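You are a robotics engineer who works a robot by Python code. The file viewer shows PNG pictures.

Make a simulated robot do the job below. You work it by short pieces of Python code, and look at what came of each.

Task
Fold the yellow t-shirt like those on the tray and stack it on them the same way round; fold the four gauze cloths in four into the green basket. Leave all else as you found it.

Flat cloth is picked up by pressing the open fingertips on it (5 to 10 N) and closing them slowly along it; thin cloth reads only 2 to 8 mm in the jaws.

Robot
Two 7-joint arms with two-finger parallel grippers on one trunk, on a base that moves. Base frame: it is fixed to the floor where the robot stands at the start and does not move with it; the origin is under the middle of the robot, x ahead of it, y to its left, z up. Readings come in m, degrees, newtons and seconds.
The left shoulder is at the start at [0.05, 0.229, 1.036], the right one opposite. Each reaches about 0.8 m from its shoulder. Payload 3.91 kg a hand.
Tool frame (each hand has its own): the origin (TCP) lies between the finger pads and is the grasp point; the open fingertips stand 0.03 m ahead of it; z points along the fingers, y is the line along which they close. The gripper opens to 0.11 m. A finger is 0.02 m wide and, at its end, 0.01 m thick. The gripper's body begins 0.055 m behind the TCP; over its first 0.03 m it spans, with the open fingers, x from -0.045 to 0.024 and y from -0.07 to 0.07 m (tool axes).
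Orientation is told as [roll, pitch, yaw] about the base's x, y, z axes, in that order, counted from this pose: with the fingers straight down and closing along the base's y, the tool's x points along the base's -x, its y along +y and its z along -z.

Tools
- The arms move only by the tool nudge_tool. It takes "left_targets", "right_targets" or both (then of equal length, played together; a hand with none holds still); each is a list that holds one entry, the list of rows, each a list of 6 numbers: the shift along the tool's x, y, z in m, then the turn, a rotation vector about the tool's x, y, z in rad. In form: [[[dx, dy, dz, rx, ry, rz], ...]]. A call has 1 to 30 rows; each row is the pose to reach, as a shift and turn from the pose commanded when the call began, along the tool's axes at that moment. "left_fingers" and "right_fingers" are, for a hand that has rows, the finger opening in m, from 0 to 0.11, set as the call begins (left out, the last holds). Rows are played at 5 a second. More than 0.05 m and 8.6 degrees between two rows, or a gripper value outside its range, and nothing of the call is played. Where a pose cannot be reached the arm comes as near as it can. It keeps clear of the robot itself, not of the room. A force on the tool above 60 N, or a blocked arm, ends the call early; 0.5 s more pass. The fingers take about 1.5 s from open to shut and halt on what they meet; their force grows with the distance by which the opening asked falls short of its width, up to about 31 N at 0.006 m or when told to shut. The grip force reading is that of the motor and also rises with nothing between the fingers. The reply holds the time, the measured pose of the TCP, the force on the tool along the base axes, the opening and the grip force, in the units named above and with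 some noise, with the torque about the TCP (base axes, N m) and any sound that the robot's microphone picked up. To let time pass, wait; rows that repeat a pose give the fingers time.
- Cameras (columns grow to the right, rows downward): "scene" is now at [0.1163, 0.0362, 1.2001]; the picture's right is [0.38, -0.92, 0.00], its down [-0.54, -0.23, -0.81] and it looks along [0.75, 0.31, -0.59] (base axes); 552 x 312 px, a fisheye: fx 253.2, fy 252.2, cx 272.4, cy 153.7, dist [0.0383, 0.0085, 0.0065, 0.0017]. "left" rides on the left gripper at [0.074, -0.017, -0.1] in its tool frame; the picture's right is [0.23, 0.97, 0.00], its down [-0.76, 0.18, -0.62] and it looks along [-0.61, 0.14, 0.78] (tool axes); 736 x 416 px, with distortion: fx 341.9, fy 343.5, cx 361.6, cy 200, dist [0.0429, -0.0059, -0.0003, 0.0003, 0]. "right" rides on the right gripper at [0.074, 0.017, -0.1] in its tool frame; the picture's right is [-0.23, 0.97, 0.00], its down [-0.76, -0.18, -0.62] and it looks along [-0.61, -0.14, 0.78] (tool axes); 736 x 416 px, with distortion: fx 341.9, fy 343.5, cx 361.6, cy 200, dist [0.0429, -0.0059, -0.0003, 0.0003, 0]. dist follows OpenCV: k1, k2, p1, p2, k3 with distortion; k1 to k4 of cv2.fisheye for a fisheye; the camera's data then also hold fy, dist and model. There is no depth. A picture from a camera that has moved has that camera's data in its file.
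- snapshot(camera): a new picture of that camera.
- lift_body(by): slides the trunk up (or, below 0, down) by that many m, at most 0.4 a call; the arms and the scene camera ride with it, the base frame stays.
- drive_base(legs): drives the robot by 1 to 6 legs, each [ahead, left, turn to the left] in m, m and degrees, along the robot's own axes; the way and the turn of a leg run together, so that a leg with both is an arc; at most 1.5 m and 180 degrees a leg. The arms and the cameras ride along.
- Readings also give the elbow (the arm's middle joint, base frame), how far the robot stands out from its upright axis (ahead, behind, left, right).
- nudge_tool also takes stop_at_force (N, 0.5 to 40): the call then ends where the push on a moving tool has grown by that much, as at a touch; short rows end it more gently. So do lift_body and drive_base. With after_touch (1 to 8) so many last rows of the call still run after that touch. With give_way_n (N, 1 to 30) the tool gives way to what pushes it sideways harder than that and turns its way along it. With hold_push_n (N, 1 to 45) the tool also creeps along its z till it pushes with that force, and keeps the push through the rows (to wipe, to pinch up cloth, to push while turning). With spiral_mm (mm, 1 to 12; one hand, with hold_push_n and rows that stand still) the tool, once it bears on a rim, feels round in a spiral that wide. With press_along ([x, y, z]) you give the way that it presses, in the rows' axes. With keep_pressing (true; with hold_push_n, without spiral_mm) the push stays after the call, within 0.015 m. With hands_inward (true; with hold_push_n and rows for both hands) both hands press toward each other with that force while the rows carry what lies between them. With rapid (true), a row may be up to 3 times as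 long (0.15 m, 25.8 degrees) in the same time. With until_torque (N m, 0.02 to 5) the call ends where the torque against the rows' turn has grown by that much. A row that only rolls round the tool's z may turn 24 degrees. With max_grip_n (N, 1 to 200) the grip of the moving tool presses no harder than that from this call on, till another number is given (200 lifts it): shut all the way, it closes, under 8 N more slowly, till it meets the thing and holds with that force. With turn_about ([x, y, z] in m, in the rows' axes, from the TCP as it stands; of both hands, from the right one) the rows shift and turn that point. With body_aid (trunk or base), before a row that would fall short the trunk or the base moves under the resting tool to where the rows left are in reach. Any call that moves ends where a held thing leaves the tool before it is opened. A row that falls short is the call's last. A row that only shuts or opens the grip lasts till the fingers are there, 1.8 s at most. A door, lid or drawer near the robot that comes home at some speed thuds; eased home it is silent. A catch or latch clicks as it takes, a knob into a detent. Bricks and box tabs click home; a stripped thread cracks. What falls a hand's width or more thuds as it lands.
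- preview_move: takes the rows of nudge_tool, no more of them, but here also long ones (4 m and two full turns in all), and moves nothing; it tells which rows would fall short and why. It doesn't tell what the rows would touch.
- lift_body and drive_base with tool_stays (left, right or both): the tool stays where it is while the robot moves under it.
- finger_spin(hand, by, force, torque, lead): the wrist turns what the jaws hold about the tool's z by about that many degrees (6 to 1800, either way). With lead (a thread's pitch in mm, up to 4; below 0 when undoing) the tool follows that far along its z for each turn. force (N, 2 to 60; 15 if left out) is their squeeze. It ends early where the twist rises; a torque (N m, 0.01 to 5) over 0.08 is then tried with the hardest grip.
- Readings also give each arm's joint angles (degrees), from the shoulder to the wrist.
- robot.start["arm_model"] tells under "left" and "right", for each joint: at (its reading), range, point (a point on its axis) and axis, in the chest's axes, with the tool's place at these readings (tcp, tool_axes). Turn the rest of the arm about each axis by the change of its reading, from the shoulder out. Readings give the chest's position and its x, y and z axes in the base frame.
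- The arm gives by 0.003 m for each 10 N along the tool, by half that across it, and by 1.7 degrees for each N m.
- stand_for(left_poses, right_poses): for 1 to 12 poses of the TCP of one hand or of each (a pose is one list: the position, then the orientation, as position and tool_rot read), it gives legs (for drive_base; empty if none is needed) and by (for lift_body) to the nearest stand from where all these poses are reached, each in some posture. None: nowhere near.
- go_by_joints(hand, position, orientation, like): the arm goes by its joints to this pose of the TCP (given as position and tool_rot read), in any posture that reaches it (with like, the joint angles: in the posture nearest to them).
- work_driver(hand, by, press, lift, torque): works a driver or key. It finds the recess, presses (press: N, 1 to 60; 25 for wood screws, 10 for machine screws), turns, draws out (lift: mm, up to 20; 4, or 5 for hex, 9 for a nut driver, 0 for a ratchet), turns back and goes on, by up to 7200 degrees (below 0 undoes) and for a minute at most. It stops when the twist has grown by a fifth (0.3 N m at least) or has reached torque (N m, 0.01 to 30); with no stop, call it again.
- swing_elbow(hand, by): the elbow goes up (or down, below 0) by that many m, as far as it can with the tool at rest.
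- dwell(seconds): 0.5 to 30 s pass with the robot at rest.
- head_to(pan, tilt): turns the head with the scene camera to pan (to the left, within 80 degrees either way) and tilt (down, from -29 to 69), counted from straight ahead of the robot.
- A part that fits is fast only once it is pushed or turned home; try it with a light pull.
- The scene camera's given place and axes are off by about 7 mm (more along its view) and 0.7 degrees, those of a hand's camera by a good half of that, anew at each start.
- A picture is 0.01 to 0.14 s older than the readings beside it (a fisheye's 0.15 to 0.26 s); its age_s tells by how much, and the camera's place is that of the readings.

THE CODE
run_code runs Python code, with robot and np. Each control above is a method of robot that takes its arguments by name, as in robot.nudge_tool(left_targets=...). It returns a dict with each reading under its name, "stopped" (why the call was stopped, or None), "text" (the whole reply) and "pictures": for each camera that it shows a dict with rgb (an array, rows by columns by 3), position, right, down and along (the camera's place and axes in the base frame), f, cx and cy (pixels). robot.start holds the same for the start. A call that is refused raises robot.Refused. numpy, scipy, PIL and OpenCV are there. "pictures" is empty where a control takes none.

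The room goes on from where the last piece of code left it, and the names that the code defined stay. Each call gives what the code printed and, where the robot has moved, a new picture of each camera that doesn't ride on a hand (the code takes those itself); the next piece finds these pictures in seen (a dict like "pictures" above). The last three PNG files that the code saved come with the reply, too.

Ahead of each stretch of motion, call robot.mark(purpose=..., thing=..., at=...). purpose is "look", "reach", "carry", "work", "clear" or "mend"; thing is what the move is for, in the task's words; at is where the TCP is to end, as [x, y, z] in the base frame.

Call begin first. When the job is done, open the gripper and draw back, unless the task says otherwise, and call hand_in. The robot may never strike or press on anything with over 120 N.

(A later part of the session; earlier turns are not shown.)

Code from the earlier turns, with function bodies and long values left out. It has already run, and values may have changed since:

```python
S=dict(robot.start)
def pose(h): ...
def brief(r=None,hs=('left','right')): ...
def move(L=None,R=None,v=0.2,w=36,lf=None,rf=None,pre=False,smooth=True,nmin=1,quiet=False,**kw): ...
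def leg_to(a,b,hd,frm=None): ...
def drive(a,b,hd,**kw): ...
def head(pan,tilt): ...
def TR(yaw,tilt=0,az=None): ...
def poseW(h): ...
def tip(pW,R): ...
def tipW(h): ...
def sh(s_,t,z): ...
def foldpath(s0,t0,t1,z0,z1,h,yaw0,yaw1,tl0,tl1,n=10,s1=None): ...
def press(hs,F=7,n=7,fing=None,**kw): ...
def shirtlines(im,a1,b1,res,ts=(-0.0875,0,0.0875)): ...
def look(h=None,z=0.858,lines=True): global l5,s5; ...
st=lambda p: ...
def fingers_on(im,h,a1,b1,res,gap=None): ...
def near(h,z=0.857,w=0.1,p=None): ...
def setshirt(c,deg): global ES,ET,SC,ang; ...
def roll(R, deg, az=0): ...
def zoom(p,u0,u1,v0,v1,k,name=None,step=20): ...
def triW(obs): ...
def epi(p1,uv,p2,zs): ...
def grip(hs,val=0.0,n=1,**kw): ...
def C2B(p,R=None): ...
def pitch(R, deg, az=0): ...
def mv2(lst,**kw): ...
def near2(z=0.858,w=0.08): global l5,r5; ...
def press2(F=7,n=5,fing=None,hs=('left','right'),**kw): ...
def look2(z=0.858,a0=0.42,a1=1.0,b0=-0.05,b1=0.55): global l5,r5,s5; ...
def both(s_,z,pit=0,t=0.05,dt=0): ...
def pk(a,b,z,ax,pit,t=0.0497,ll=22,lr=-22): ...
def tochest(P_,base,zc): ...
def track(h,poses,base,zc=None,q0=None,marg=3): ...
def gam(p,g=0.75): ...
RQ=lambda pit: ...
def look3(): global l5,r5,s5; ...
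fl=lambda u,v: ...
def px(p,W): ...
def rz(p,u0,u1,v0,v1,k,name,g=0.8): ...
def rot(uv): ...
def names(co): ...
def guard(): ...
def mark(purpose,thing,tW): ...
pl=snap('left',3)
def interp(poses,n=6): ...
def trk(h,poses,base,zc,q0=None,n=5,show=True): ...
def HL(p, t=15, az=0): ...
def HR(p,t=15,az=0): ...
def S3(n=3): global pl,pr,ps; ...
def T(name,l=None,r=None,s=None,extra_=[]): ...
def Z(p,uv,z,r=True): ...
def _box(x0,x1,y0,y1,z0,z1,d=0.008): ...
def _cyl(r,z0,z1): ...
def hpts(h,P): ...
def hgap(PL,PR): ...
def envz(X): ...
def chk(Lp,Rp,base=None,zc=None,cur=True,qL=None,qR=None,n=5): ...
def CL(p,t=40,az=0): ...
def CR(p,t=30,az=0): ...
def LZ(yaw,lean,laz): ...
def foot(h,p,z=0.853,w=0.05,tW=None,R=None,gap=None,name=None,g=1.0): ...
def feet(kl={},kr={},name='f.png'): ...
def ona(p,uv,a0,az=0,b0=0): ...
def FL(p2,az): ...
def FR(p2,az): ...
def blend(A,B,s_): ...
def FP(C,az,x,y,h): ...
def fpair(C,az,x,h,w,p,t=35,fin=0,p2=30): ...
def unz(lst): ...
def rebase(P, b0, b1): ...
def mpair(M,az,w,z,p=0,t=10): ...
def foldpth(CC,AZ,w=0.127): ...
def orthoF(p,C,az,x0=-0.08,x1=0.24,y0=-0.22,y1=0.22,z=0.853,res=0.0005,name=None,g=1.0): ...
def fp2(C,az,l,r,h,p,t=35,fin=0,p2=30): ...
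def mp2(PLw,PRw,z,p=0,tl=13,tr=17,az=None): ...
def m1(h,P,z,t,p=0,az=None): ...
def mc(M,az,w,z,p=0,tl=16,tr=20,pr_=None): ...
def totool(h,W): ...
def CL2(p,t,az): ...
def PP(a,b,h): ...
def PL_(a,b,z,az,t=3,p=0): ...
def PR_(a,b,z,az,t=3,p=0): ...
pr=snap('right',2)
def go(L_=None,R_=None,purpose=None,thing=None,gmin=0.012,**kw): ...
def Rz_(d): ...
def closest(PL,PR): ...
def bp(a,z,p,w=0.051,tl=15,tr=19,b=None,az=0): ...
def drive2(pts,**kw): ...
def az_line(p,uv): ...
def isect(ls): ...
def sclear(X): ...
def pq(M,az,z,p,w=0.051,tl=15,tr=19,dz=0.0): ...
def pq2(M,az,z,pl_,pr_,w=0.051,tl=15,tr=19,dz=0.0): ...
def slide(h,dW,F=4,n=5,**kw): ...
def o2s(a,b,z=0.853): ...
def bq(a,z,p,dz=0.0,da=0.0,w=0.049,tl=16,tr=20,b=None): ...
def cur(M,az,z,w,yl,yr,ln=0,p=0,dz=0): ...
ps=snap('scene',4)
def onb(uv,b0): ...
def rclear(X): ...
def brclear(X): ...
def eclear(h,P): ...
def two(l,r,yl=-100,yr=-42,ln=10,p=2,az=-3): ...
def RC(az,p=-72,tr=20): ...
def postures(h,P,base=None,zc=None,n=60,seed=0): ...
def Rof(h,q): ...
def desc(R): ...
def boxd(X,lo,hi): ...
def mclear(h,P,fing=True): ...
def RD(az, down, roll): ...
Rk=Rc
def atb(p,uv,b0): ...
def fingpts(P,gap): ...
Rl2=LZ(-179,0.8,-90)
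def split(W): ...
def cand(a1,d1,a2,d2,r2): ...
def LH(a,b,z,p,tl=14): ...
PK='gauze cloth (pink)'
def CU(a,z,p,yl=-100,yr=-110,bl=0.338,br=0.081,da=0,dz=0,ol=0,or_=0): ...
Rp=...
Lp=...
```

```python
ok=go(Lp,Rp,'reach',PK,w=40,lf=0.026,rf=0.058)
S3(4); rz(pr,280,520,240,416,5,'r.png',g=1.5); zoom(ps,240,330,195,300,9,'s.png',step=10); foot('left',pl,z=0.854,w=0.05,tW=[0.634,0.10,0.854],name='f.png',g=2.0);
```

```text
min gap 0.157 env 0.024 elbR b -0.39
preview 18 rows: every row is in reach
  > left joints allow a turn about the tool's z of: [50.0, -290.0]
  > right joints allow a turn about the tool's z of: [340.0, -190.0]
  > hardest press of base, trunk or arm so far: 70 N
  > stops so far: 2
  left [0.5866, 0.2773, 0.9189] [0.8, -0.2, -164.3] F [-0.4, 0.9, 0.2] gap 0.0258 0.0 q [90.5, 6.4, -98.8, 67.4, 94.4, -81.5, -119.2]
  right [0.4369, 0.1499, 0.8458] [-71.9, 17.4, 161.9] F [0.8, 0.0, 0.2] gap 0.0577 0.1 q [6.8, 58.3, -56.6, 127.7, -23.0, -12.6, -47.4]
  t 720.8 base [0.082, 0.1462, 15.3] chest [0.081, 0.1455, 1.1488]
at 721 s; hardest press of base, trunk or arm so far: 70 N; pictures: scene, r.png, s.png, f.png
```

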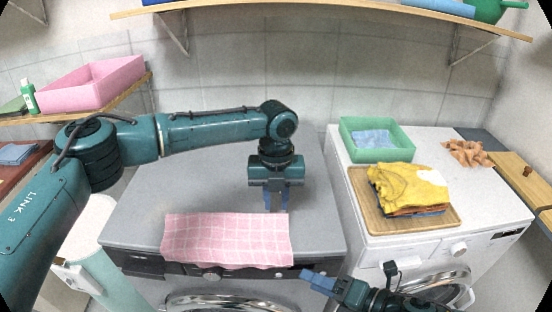

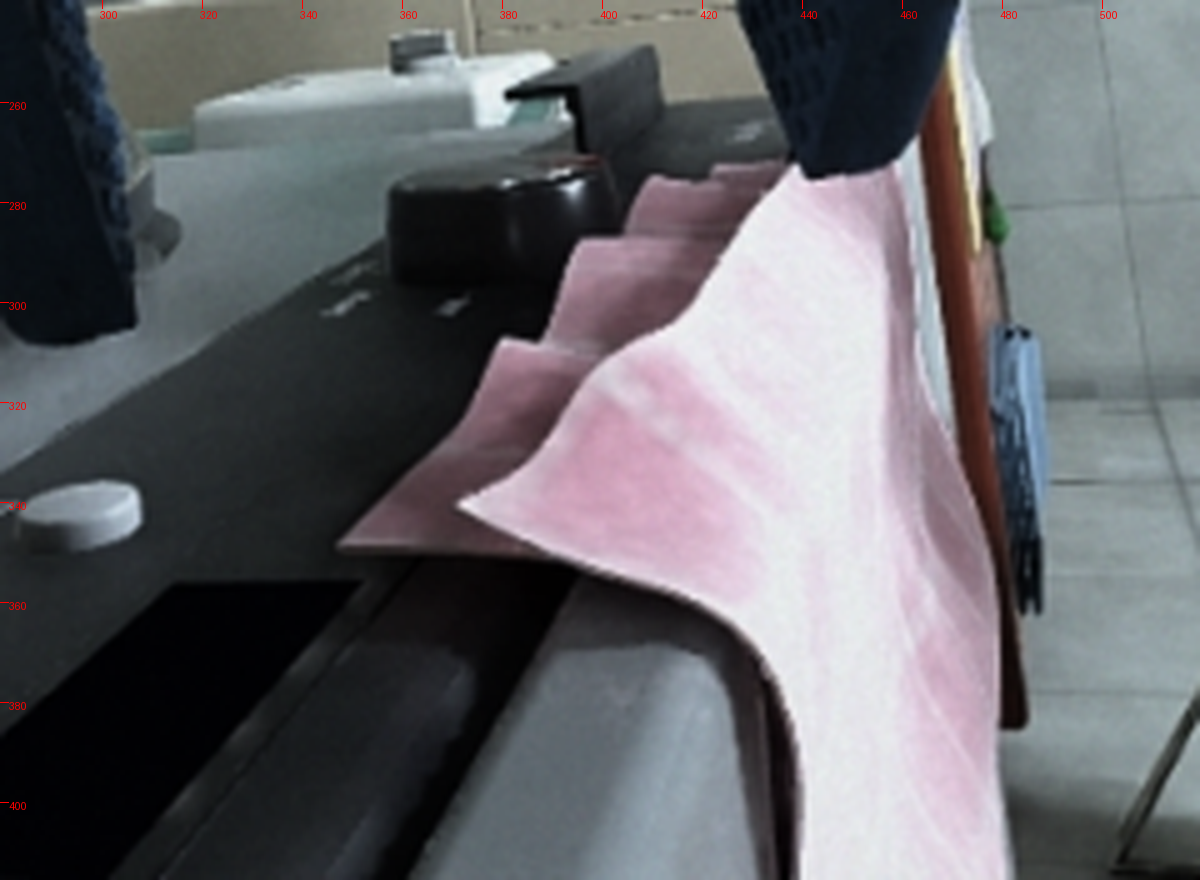

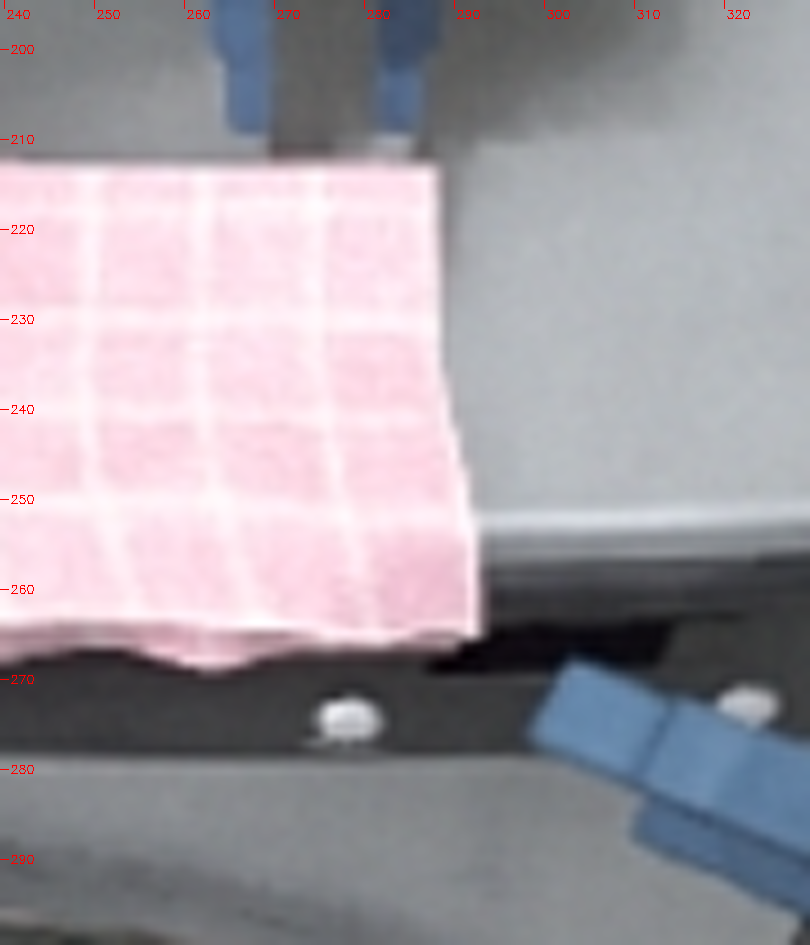

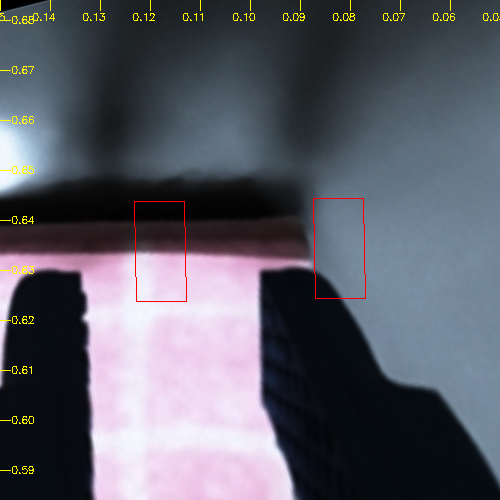

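```python
for nm,uv,b0 in[('bot tip',(347,349),0.085),('bot',(395,353),0.085),('top tip',(371,340),0.081),('top',(395,352),0.082),('top',(420,361),0.083),('top',(436,377),0.084),('bot hem',(367,329),0.105),('bot hem',(380,308),0.145),('top hem',(399,313),0.111),('slab lower',(395,356),0.085),('button front',(296,338),0.111),('button base',(294,349),0.111),('display',(352,356),0.09),('panel top',(363,352),0.088)]: print(nm,atb(pr,uv,b0))
T('top',r=(371,340),s=(293,265.3))
print(fingpts(tip([0.514,0.098,0.822],Rk),0.058))
```

```text
bot tip [0.524  0.085  0.8085]
bot [0.5263 0.085  0.8348]
top tip [0.5182 0.081  0.824 ]
top [0.5246 0.082  0.8357]
top [0.5294 0.083  0.8477]
top [0.5374 0.084  0.8545]
bot hem [0.52   0.105  0.8139]
bot hem [0.5182 0.145  0.8109]
top hem [0.5131 0.111  0.8328]
slab lower [0.5278 0.085  0.8346]
button front [0.5263 0.111  0.7628]
button base [0.5332 0.111  0.7606]
display [0.5297 0.09   0.8089]
panel top [0.5268 0.088  0.8163]
top [0.5197 0.0813 0.8247] [0.0016, 0.0016]
{'+y': array([[0.5241, 0.081 , 0.7986],
       [0.508 , 0.0913, 0.7927],
       [0.5249, 0.0769, 0.7895],
       [0.4984, 0.0635, 0.8044]]), '-y': array([[0.52  , 0.1047, 0.8513],
       [0.5039, 0.115 , 0.8454],
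       [0.5192, 0.1088, 0.8604],
       [0.4942, 0.0873, 0.8571]])}
at 721 s; hardest press of base, trunk or arm so far: 70 N; pictures: none, as the robot has not moved
```

```python
ok=go([tip([0.633,0.112,0.872],Rl2),tip([0.631,0.111,0.858],Rl2)],None,'reach',PK,v=0.06,lf=0.029)
S3(2); foot('left',pl,z=0.854,w=0.05,name='f.png',g=2.0)
press('left',8.5,4); press('left',8.5,2,fing=0.0,max_grip_n=7.5)
S3(3); rz(pl,260,500,180,340,5,'l.png',g=1.3); zoom(ps,240,330,195,300,9,'s.png',step=10)
```

```text
min gap 0.149 env 0.091 elbR b -0.36
preview 4 rows: every row is in reach
  > left joints allow a turn about the tool's z of: [50.0, -290.0]
  > hardest press of base, trunk or arm so far: 70 N
  > stops so far: 2
  left [0.5812, 0.2688, 0.8882] [0.7, 0.3, -164.2] F [-0.6, 0.9, 0.2] gap 0.0287 0.1 q [87.5, 5.6, -100.1, 68.1, 91.6, -78.7, -117.3]
  t 721.9 base [0.082, 0.1462, 15.3] chest [0.0811, 0.1454, 1.1487]
  > left_mean force: [-0.92, 1.22, 2.89]
  > right_mean force: [0.66, 0.02, 0.22]
  > left joints allow a turn about the tool's z of: [50.0, -290.0]
  > hardest press of base, trunk or arm so far: 70 N
  > stops so far: 2
  left tip [0.6312 0.111  0.8523] F [-2.0, 2.0, 9.7] gap 0.0287 0.1 t 723.3
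  > left_mean force: [0.22, 1.1, 8.55]
  > right_mean force: [0.71, 0.06, 0.22]
  > left joints allow a turn about the tool's z of: [50.0, -290.0]
  > hardest press of base, trunk or arm so far: 70 N
  > stops so far: 2
  left tip [0.6317 0.1111 0.8526] F [0.4, 1.1, 7.4] gap 0.0023 14.3 t 726.0
at 726 s; hardest press of base, trunk or arm so far: 70 N; pictures: scene, f.png, l.png, s.png
```

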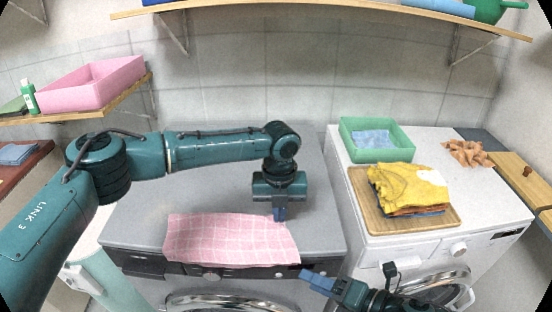

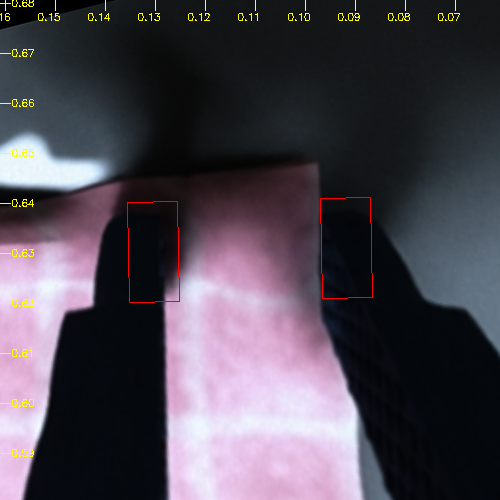

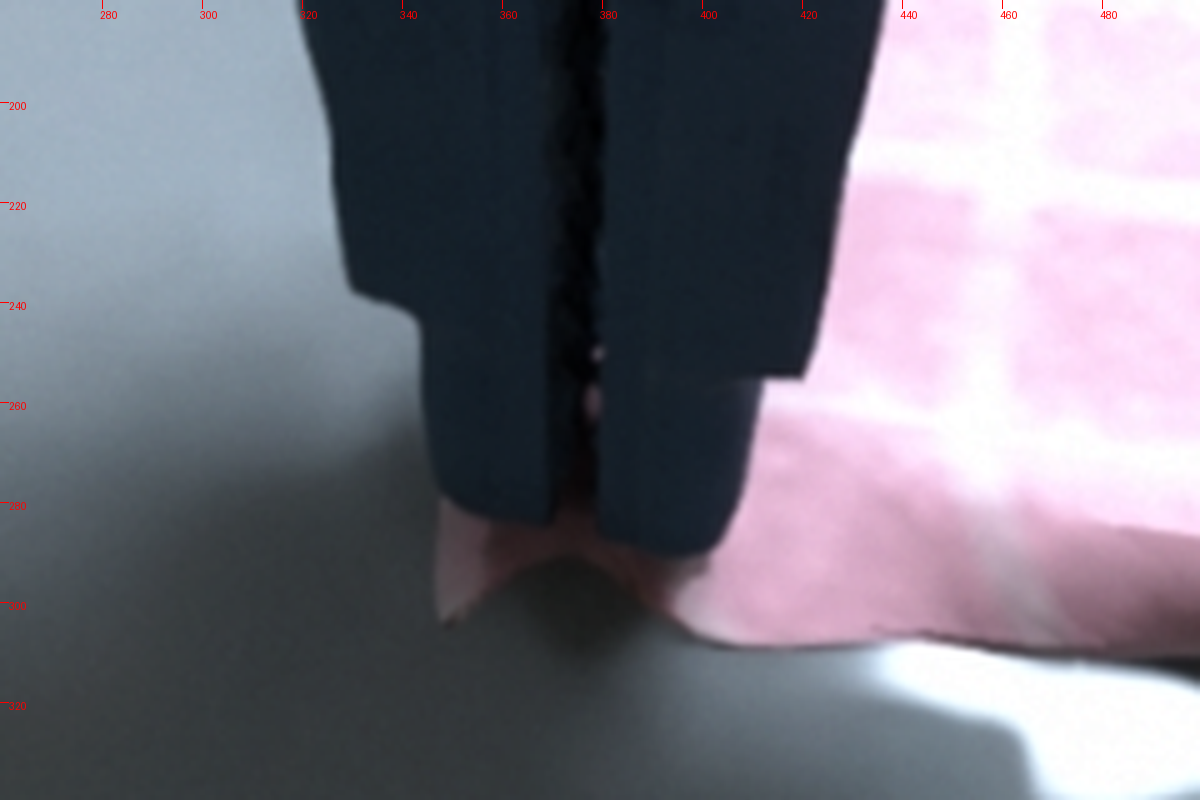

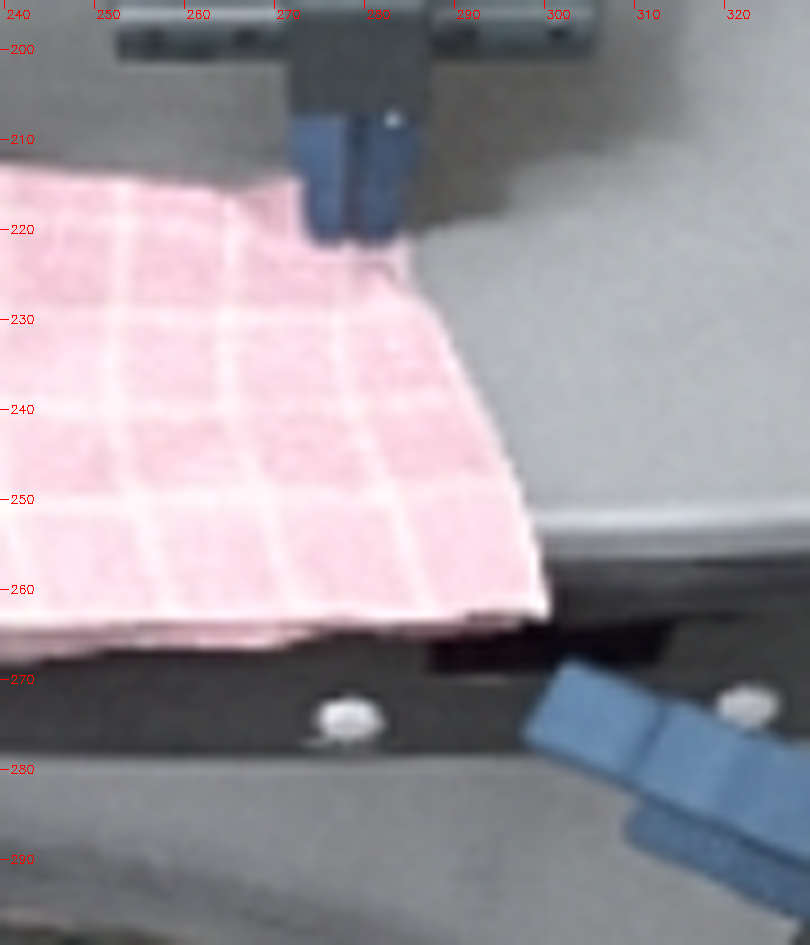

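```python
rz(pr,280,520,240,416,5,'r.png',g=1.5); print(ona(ps,(300.5,263),0.52))
```

```text
[0.52   0.0657 0.8366]
at 726 s; hardest press of base, trunk or arm so far: 70 N; pictures: r.png
```

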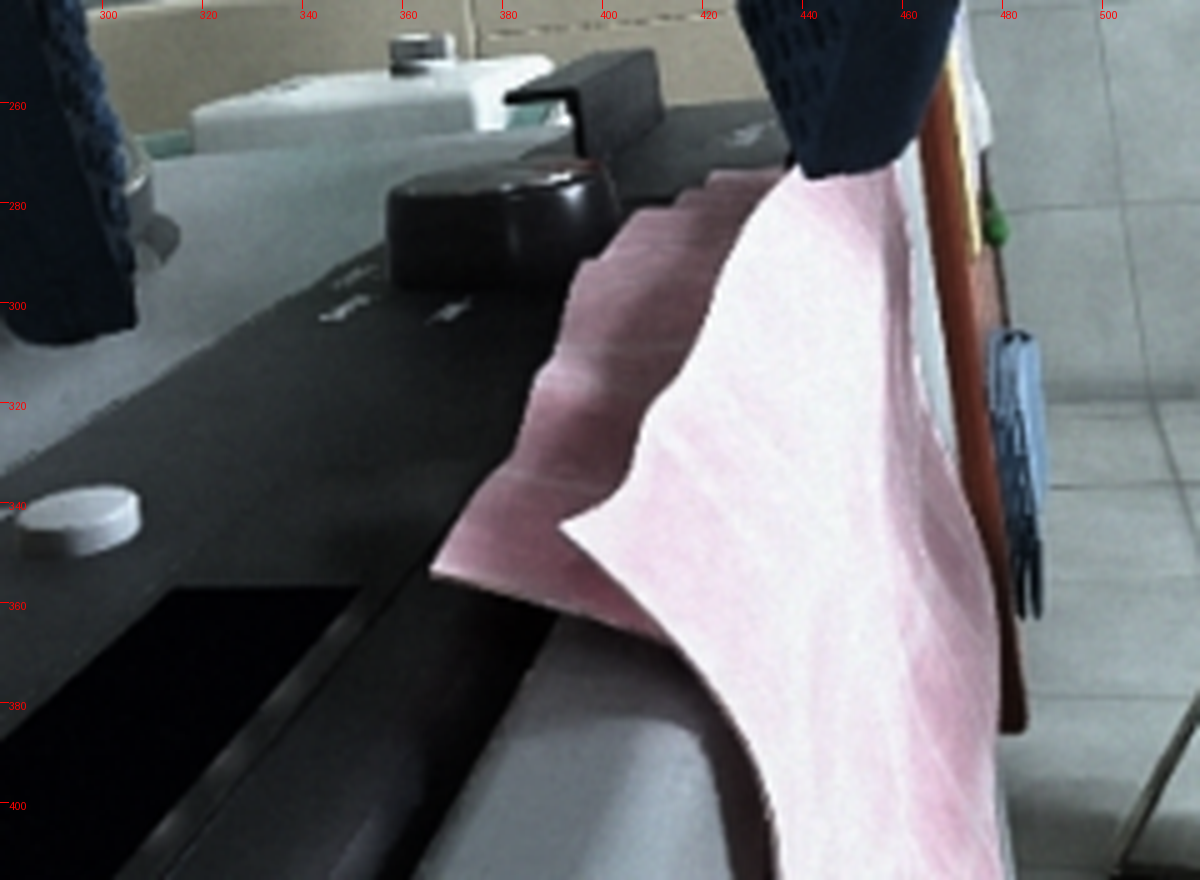

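```python
print(atb(pr,(392,345),0.064),atb(pr,(366,354),0.068),atb(pr,(380,333),0.095))
mark('work',PK,[0.637,0.111,0.888])
move(L=[tip([0.637,0.111,0.858],Rl2)],v=0.02,max_grip_n=12)
S3(3); rz(pr,280,520,240,416,5,'r.png',g=1.5); zoom(ps,240,330,195,300,9,'s.png',step=10)
```

```text
[0.5139 0.064  0.8397] [0.5194 0.068  0.8253] [0.5185 0.095  0.8248]
  > left joints allow a turn about the tool's z of: [50.0, -290.0]
  > hardest press of base, trunk or arm so far: 70 N
  > stops so far: 2
  left [0.5866, 0.2702, 0.8832] [0.6, -0.1, -164.3] F [-0.8, 1.0, 0.4] gap 0.0017 11.8 q [86.6, 4.7, -99.7, 65.4, 91.4, -79.1, -119.0]
  t 727.0 base [0.082, 0.1462, 15.3] chest [0.081, 0.1455, 1.1488]
at 727 s; hardest press of base, trunk or arm so far: 70 N; pictures: scene, r.png, s.png
```

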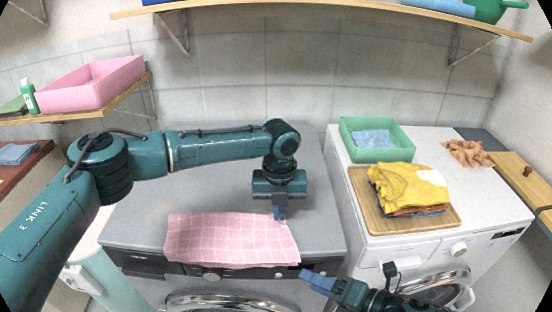

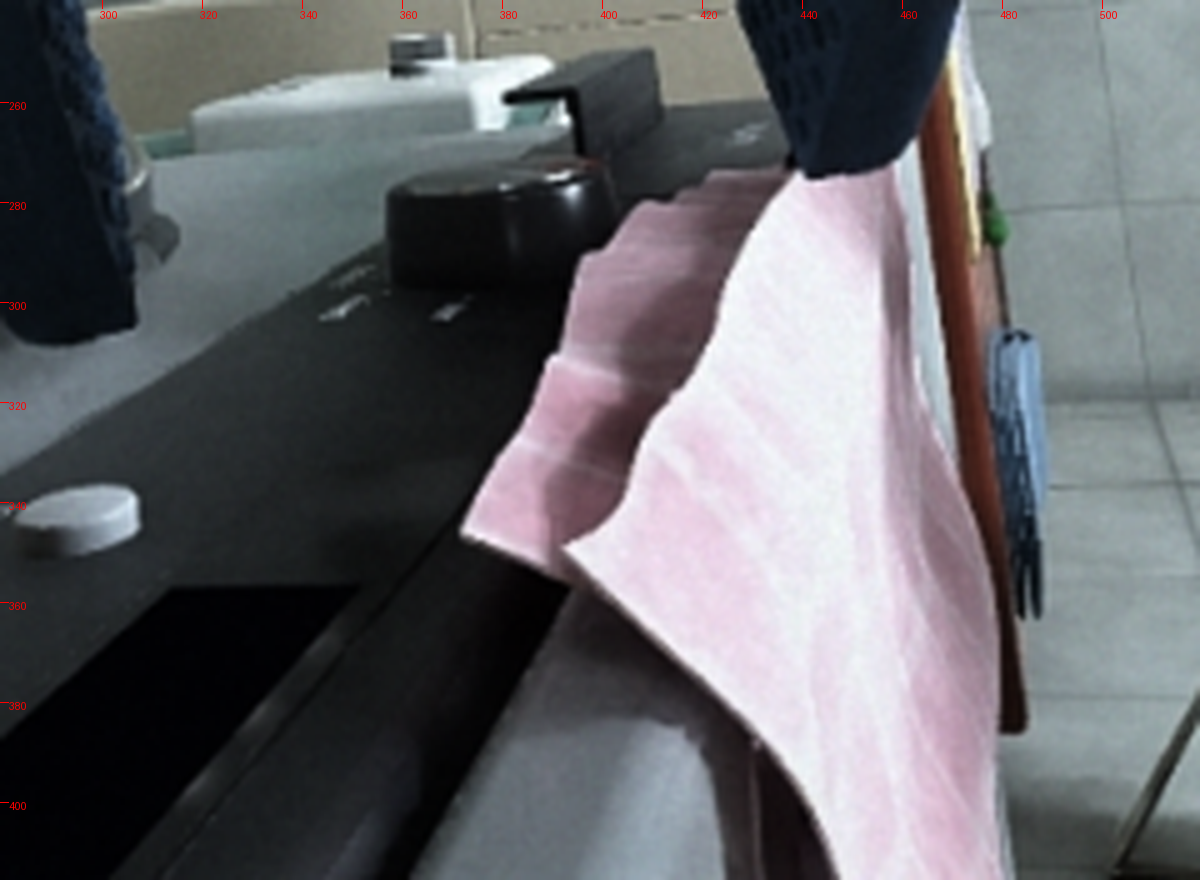

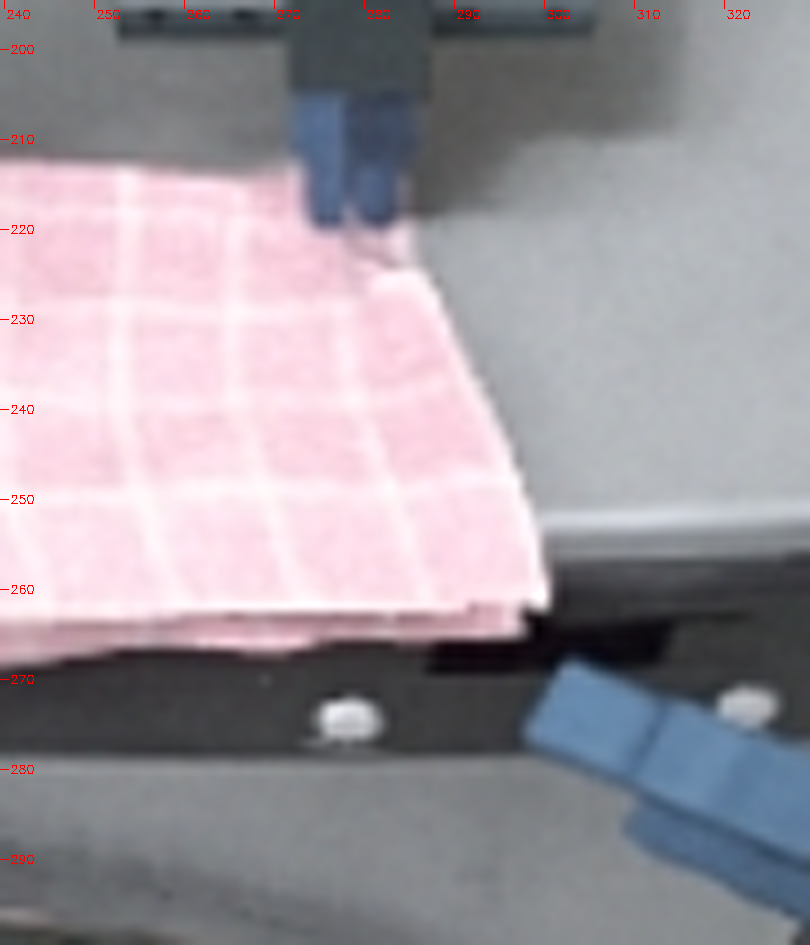

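```python
print(atb(pr,(392,349),0.064),atb(pr,(372,347),0.069),atb(pr,(382,329),0.098))
Rp=[tip([0.497,0.066,0.836],Rk),tip([0.5145,0.088,0.838],Rk),tip([0.5155,0.094,0.855],Rk)]
print([round(mclear('right',P),3) for P in Rp])
mark('reach',PK,[0.506,0.072,0.878]); move(R=Rp,v=0.06,stop_at_force=6)
S3(2); rz(pr,240,540,200,416,4,'r.png',g=1.3); zoom(ps,240,330,195,300,9,'s.png',step=10)
```

```text
[0.516  0.064  0.8397] [0.5168 0.069  0.8285] [0.5175 0.098  0.8255]
[np.float64(0.043), np.float64(0.03), np.float64(0.035)]
  > right joints allow a turn about the tool's z of: [270.0, -190.0]
  > hardest press of base, trunk or arm so far: 70 N
  > stops so far: 2
  right [0.463, 0.196, 0.8626] [-72.3, 17.1, 162.5] F [0.7, 0.3, 0.0] gap 0.0577 0.0 q [24.5, 52.6, -68.2, 124.5, -13.1, -18.4, -50.5]
  t 730.2 base [0.082, 0.1462, 15.3] chest [0.0811, 0.1455, 1.1488]
at 730 s; hardest press of base, trunk or arm so far: 70 N; pictures: scene, r.png, s.png
```

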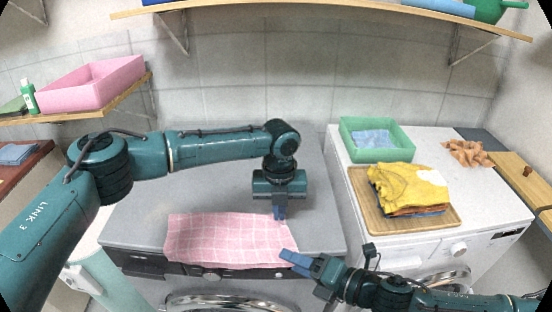

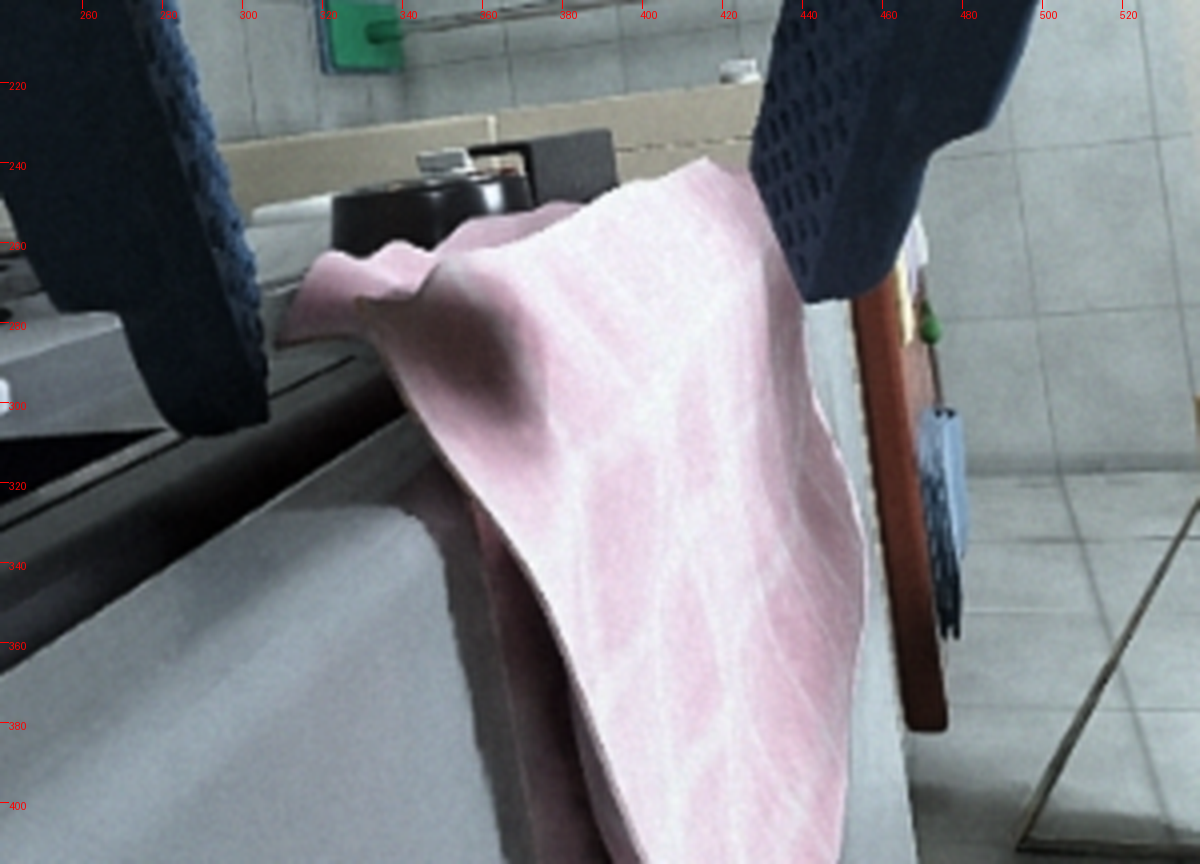

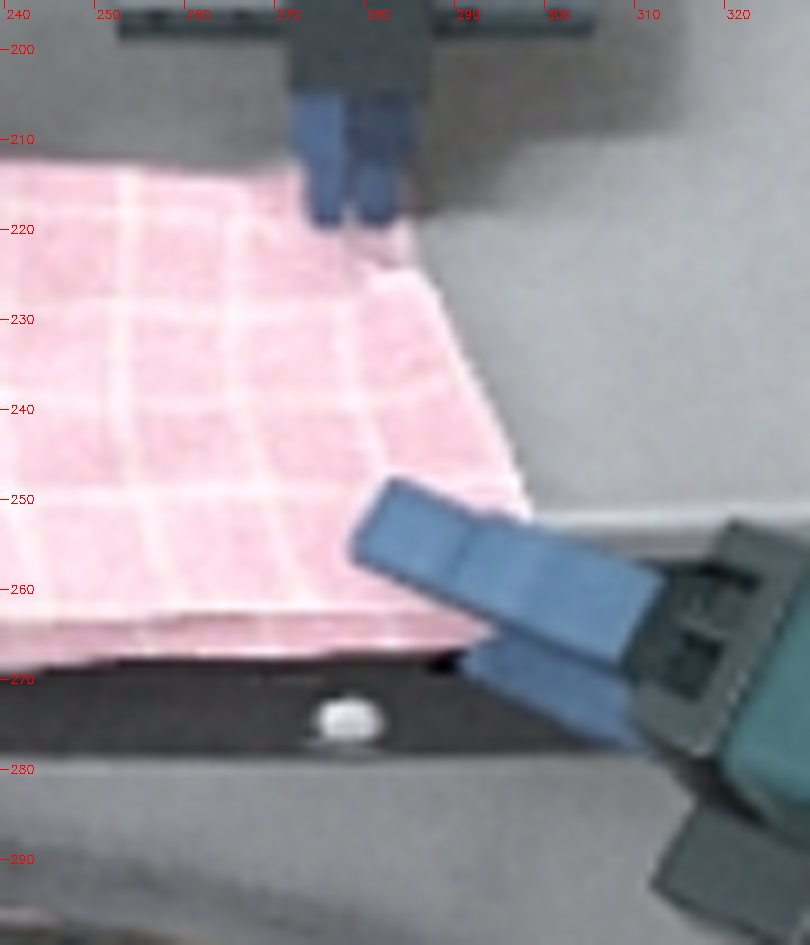

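```python
Rp=[tip([0.5155,0.097,0.861],Rk),tip([0.511,0.099,0.871],Rk),tip([0.509,0.101,0.881],Rk),tip([0.514,0.103,0.886],Rk),tip([0.522,0.104,0.887],Rk)]
move(R=Rp,v=0.025,stop_at_force=6)
S3(2); rz(pr,240,540,200,416,4,'r.png',g=1.3); zoom(ps,240,330,195,300,9,'s.png',step=10)
```

```text
> right joints allow a turn about the tool's z of: [250.0, -190.0]
  > hardest press of base, trunk or arm so far: 70 N
  > stops so far: 2
  right [0.4673, 0.2072, 0.896] [-72.2, 17.1, 162.0] F [0.7, 0.0, 0.3] gap 0.0577 0.1 q [31.8, 52.5, -71.1, 128.3, -6.4, -24.2, -52.2]
  t 732.8 base [0.082, 0.1462, 15.3] chest [0.0811, 0.1455, 1.1488]
at 733 s; hardest press of base, trunk or arm so far: 70 N; pictures: scene, r.png, s.png
```

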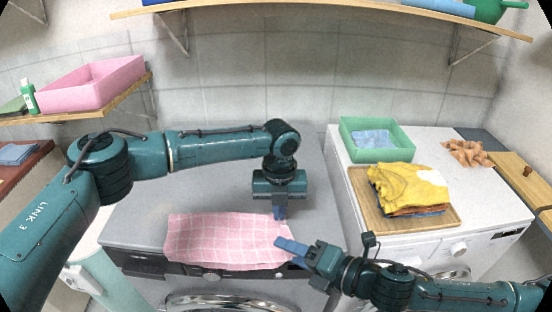

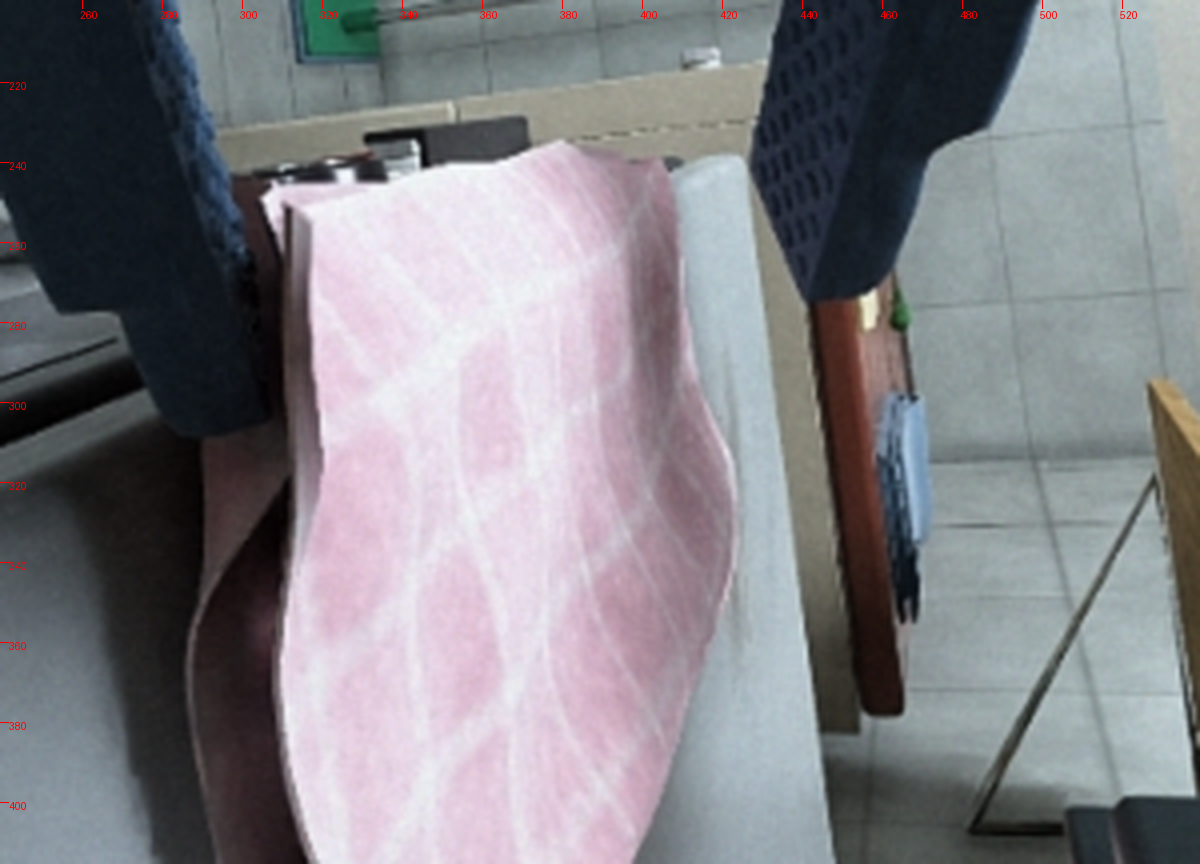

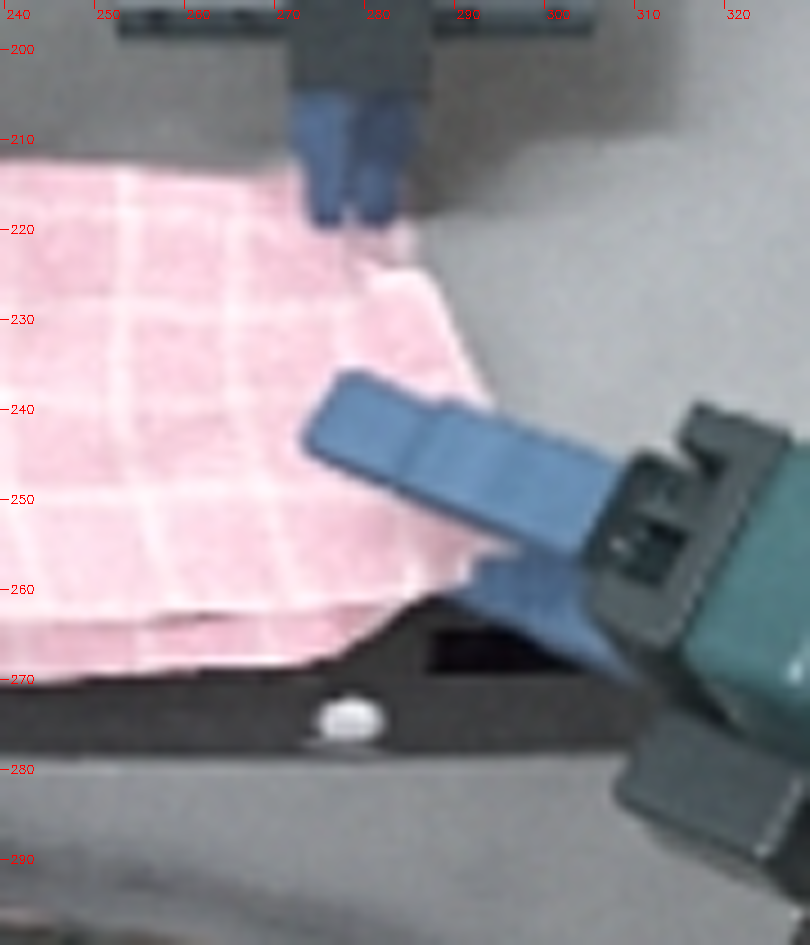

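```python
move(R=[tip([0.5235,0.098,0.871],Rk)],v=0.02,rf=0.0,max_grip_n=12)
if S['right_finger_gap']>0.005: grip('right',0.0,1,max_grip_n=12)
S3(2); rz(pr,280,500,200,416,4,'r.png',g=1.3); zoom(ps,240,330,195,300,9,'s.png',step=10); print(tipW('left'),tipW('right'),S['right_finger_gap'])
```

```text
> right joints allow a turn about the tool's z of: [260.0, -190.0]
  > hardest press of base, trunk or arm so far: 70 N
  > stops so far: 2
  right [0.4691, 0.2022, 0.8795] [-72.3, 17.1, 162.1] F [0.2, 0.1, 0.1] gap 0.0252 0.0 q [28.7, 52.5, -69.8, 126.0, -9.2, -21.1, -51.5]
  t 734.6 base [0.082, 0.1462, 15.3] chest [0.081, 0.1455, 1.1488]
  right tip [0.5231 0.0984 0.8711] F [0.3, 0.4, 0.2] gap 0.0101 0.0 t 735.3
[0.6361 0.1112 0.8533] [0.5231 0.0984 0.8711] 0.0101
at 736 s; hardest press of base, trunk or arm so far: 70 N; pictures: scene, r.png, s.png
```

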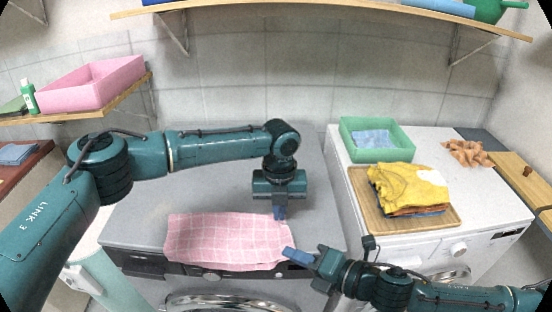

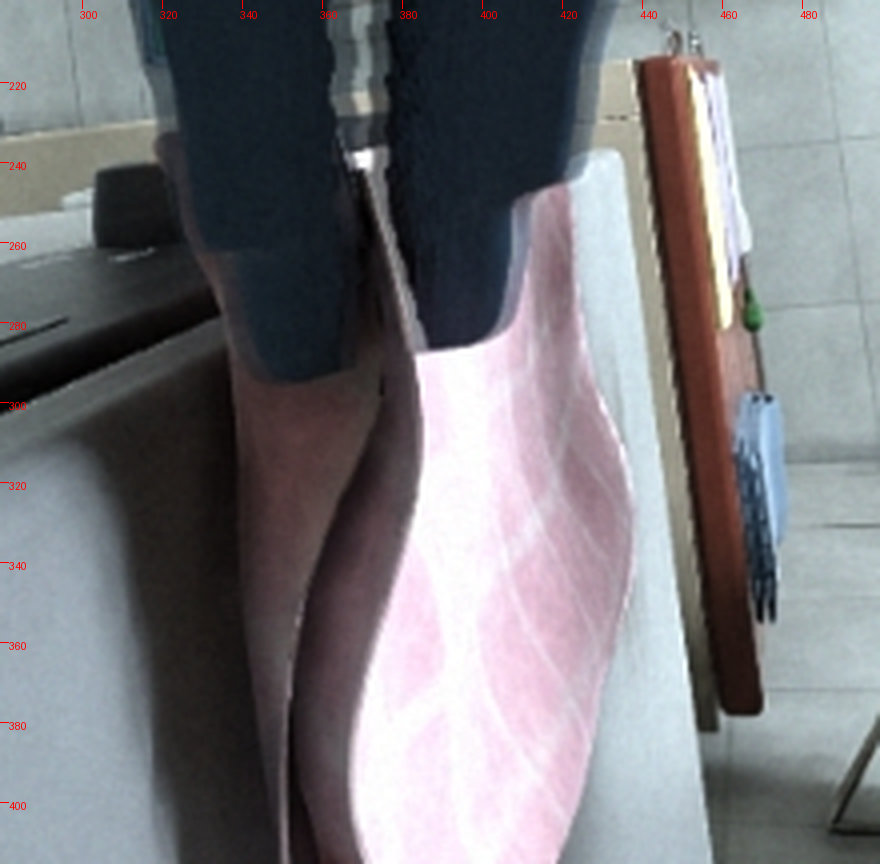

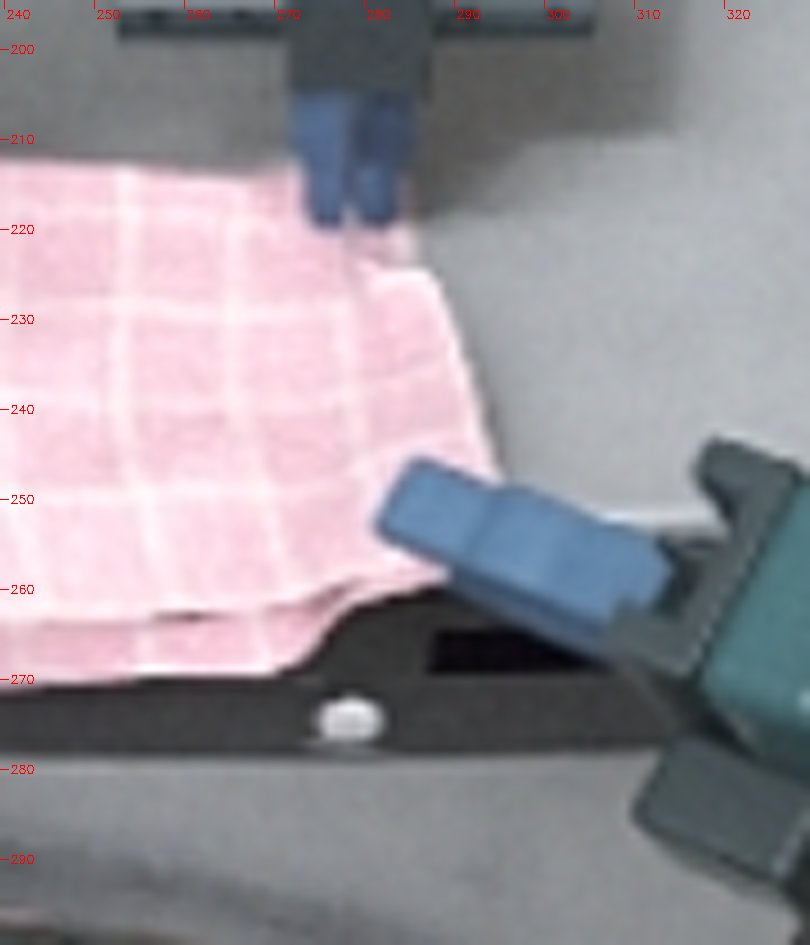

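```python
grip('right',0.0,1,max_grip_n=12)
assert 0.001<S['right_finger_gap']<0.005
W1=(pq2([0.581,0.112],-92,0.893,6,0,w=0.055,tl=8,dz=0.01)[0],tip([0.526,0.104,0.905],RD(76,24,15)))
W2=(pq2([0.582,0.125],-92,0.94,12,0,w=0.055,tl=16)[0],tip([0.528,0.120,0.948],RD(88,42,5)))
W3=pq2([0.586,0.165],-90,1.02,8,-25,w=0.054,tl=17,tr=19,dz=0.01)
Lp,Rp=split([W1,W2,W3]); chk(Lp,Rp)
ok=go(Lp,Rp,'carry',PK,v=0.12,w=32,max_grip_n=12)
S3(2); zoom(ps,130,380,60,300,4,'s.png',step=20); rz(pr,0,736,0,416,1,'r.png'); rz(pl,0,736,0,416,1,'l.png')
```

```text
right tip [0.5232 0.0984 0.8713] F [0.3, 0.3, 0.2] gap 0.0023 13.2 t 736.4
0 L 0.000 [87, 5, -100, 66, 91, -79, -118] R 0.000 [29, 52, -70, 126, -9, -21, -52] elbR b -0.34 z 0.97 elbL z 1.13 gap 0.099 env 0.087 0.042
1 L 0.000 [87, 5, -94, 59, 100, -85, -130] R 0.000 [90, 51, -121, 119, 27, 5, -60] elbR b -0.35 z 1.00 elbL z 1.13 gap 0.062 env 0.091 0.015
2 L 0.000 [89, 6, -89, 52, 108, -94, -137] R 0.000 [124, 28, -144, 115, 13, 17, -14] elbR b -0.32 z 1.17 elbL z 1.14 gap 0.035 env 0.118 0.043
3 L 0.000 [97, 9, -88, 52, 111, -104, -135] R 0.000 [155, -2, -144, 117, -16, 11, 50] elbR b -0.22 z 1.32 elbL z 1.15 gap 0.027 env 0.102 0.125
min gap 0.027 env 0.018 elbR b -0.35
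preview 13 rows: every row is in reach
  > left joints allow a turn about the tool's z of: [30.0, -320.0]
  > right joints allow a turn about the tool's z of: [140.0, -270.0]
  > hardest press of base, trunk or arm so far: 70 N
  > stops so far: 2
  left [0.5849, 0.3306, 1.0438] [8.5, -17.0, -167.5] F [-0.6, 0.6, 0.1] gap 0.0017 11.4 q [96.1, 8.3, -86.3, 50.3, 109.6, -104.5, -136.1]
  right [0.4661, 0.2812, 1.051] [-26.0, 17.4, -173.3] F [0.2, 0.3, -0.2] gap 0.0023 13.1 q [157.1, -5.7, -146.3, 117.3, 7.5, 11.0, 29.0]
  t 739.5 base [0.082, 0.1462, 15.2] chest [0.0811, 0.1455, 1.1499]
at 740 s; hardest press of base, trunk or arm so far: 70 N; pictures: scene, s.png, r.png, l.png
```

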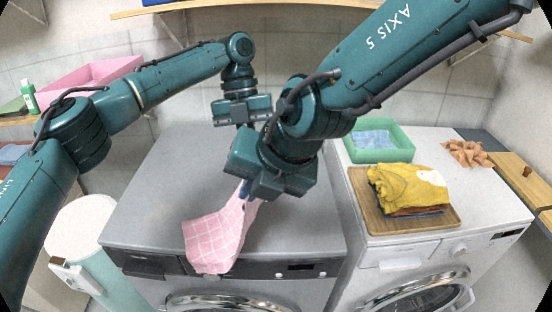

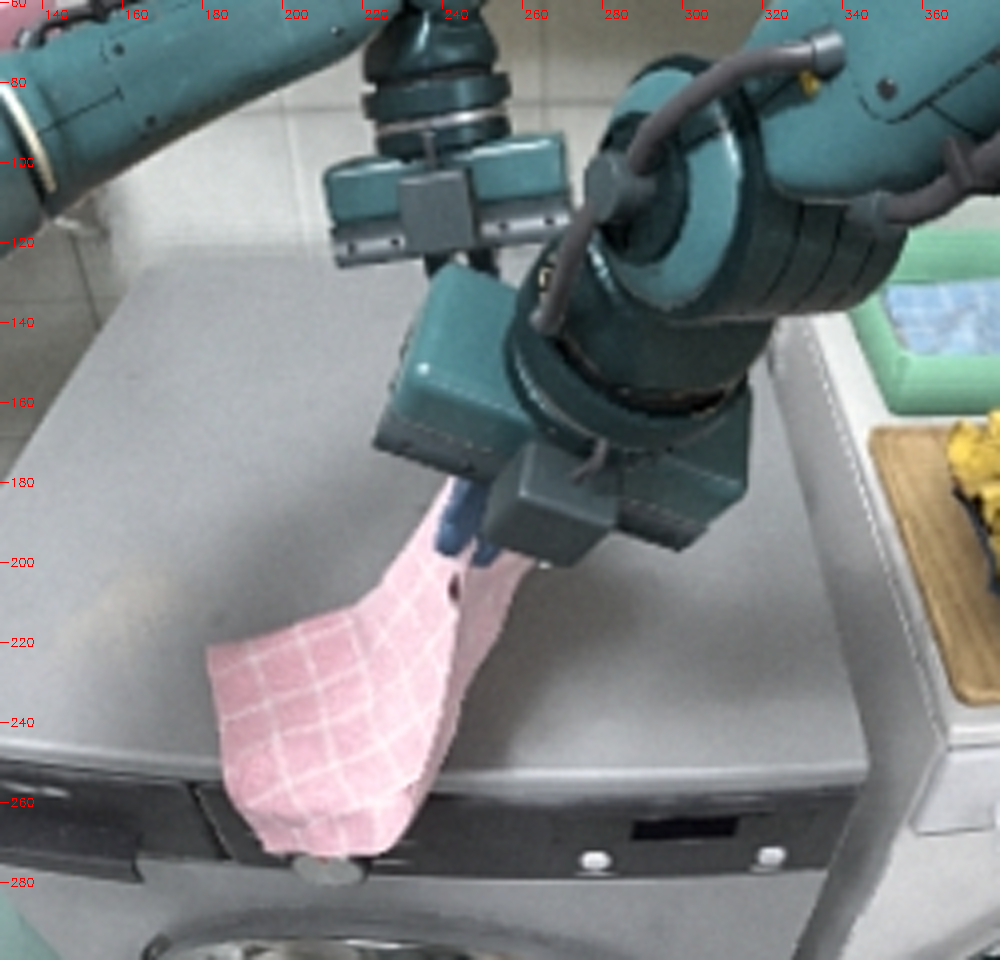

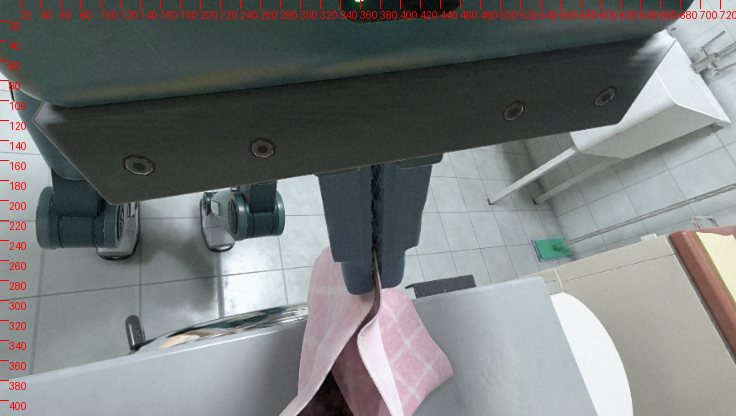

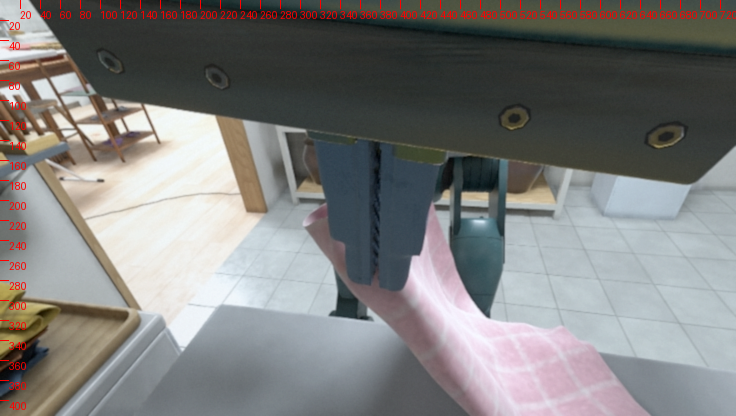

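```python
S3(500)
brief()
```

```text
left [0.5849, 0.3306, 1.0438] [8.5, -17.0, -167.5] F [-0.6, 0.6, 0.1] gap 0.0017 11.4 q [96.1, 8.3, -86.3, 50.3, 109.6, -104.5, -136.1]
  right [0.4661, 0.2812, 1.051] [-26.0, 17.4, -173.3] F [0.2, 0.3, -0.2] gap 0.0023 13.1 q [157.1, -5.7, -146.3, 117.3, 7.5, 11.0, 29.0]
  t 739.5 base [0.082, 0.1462, 15.2] chest [0.0811, 0.1455, 1.1499]
at 740 s; hardest press of base, trunk or arm so far: 70 N; pictures: none, as the robot has not moved
```

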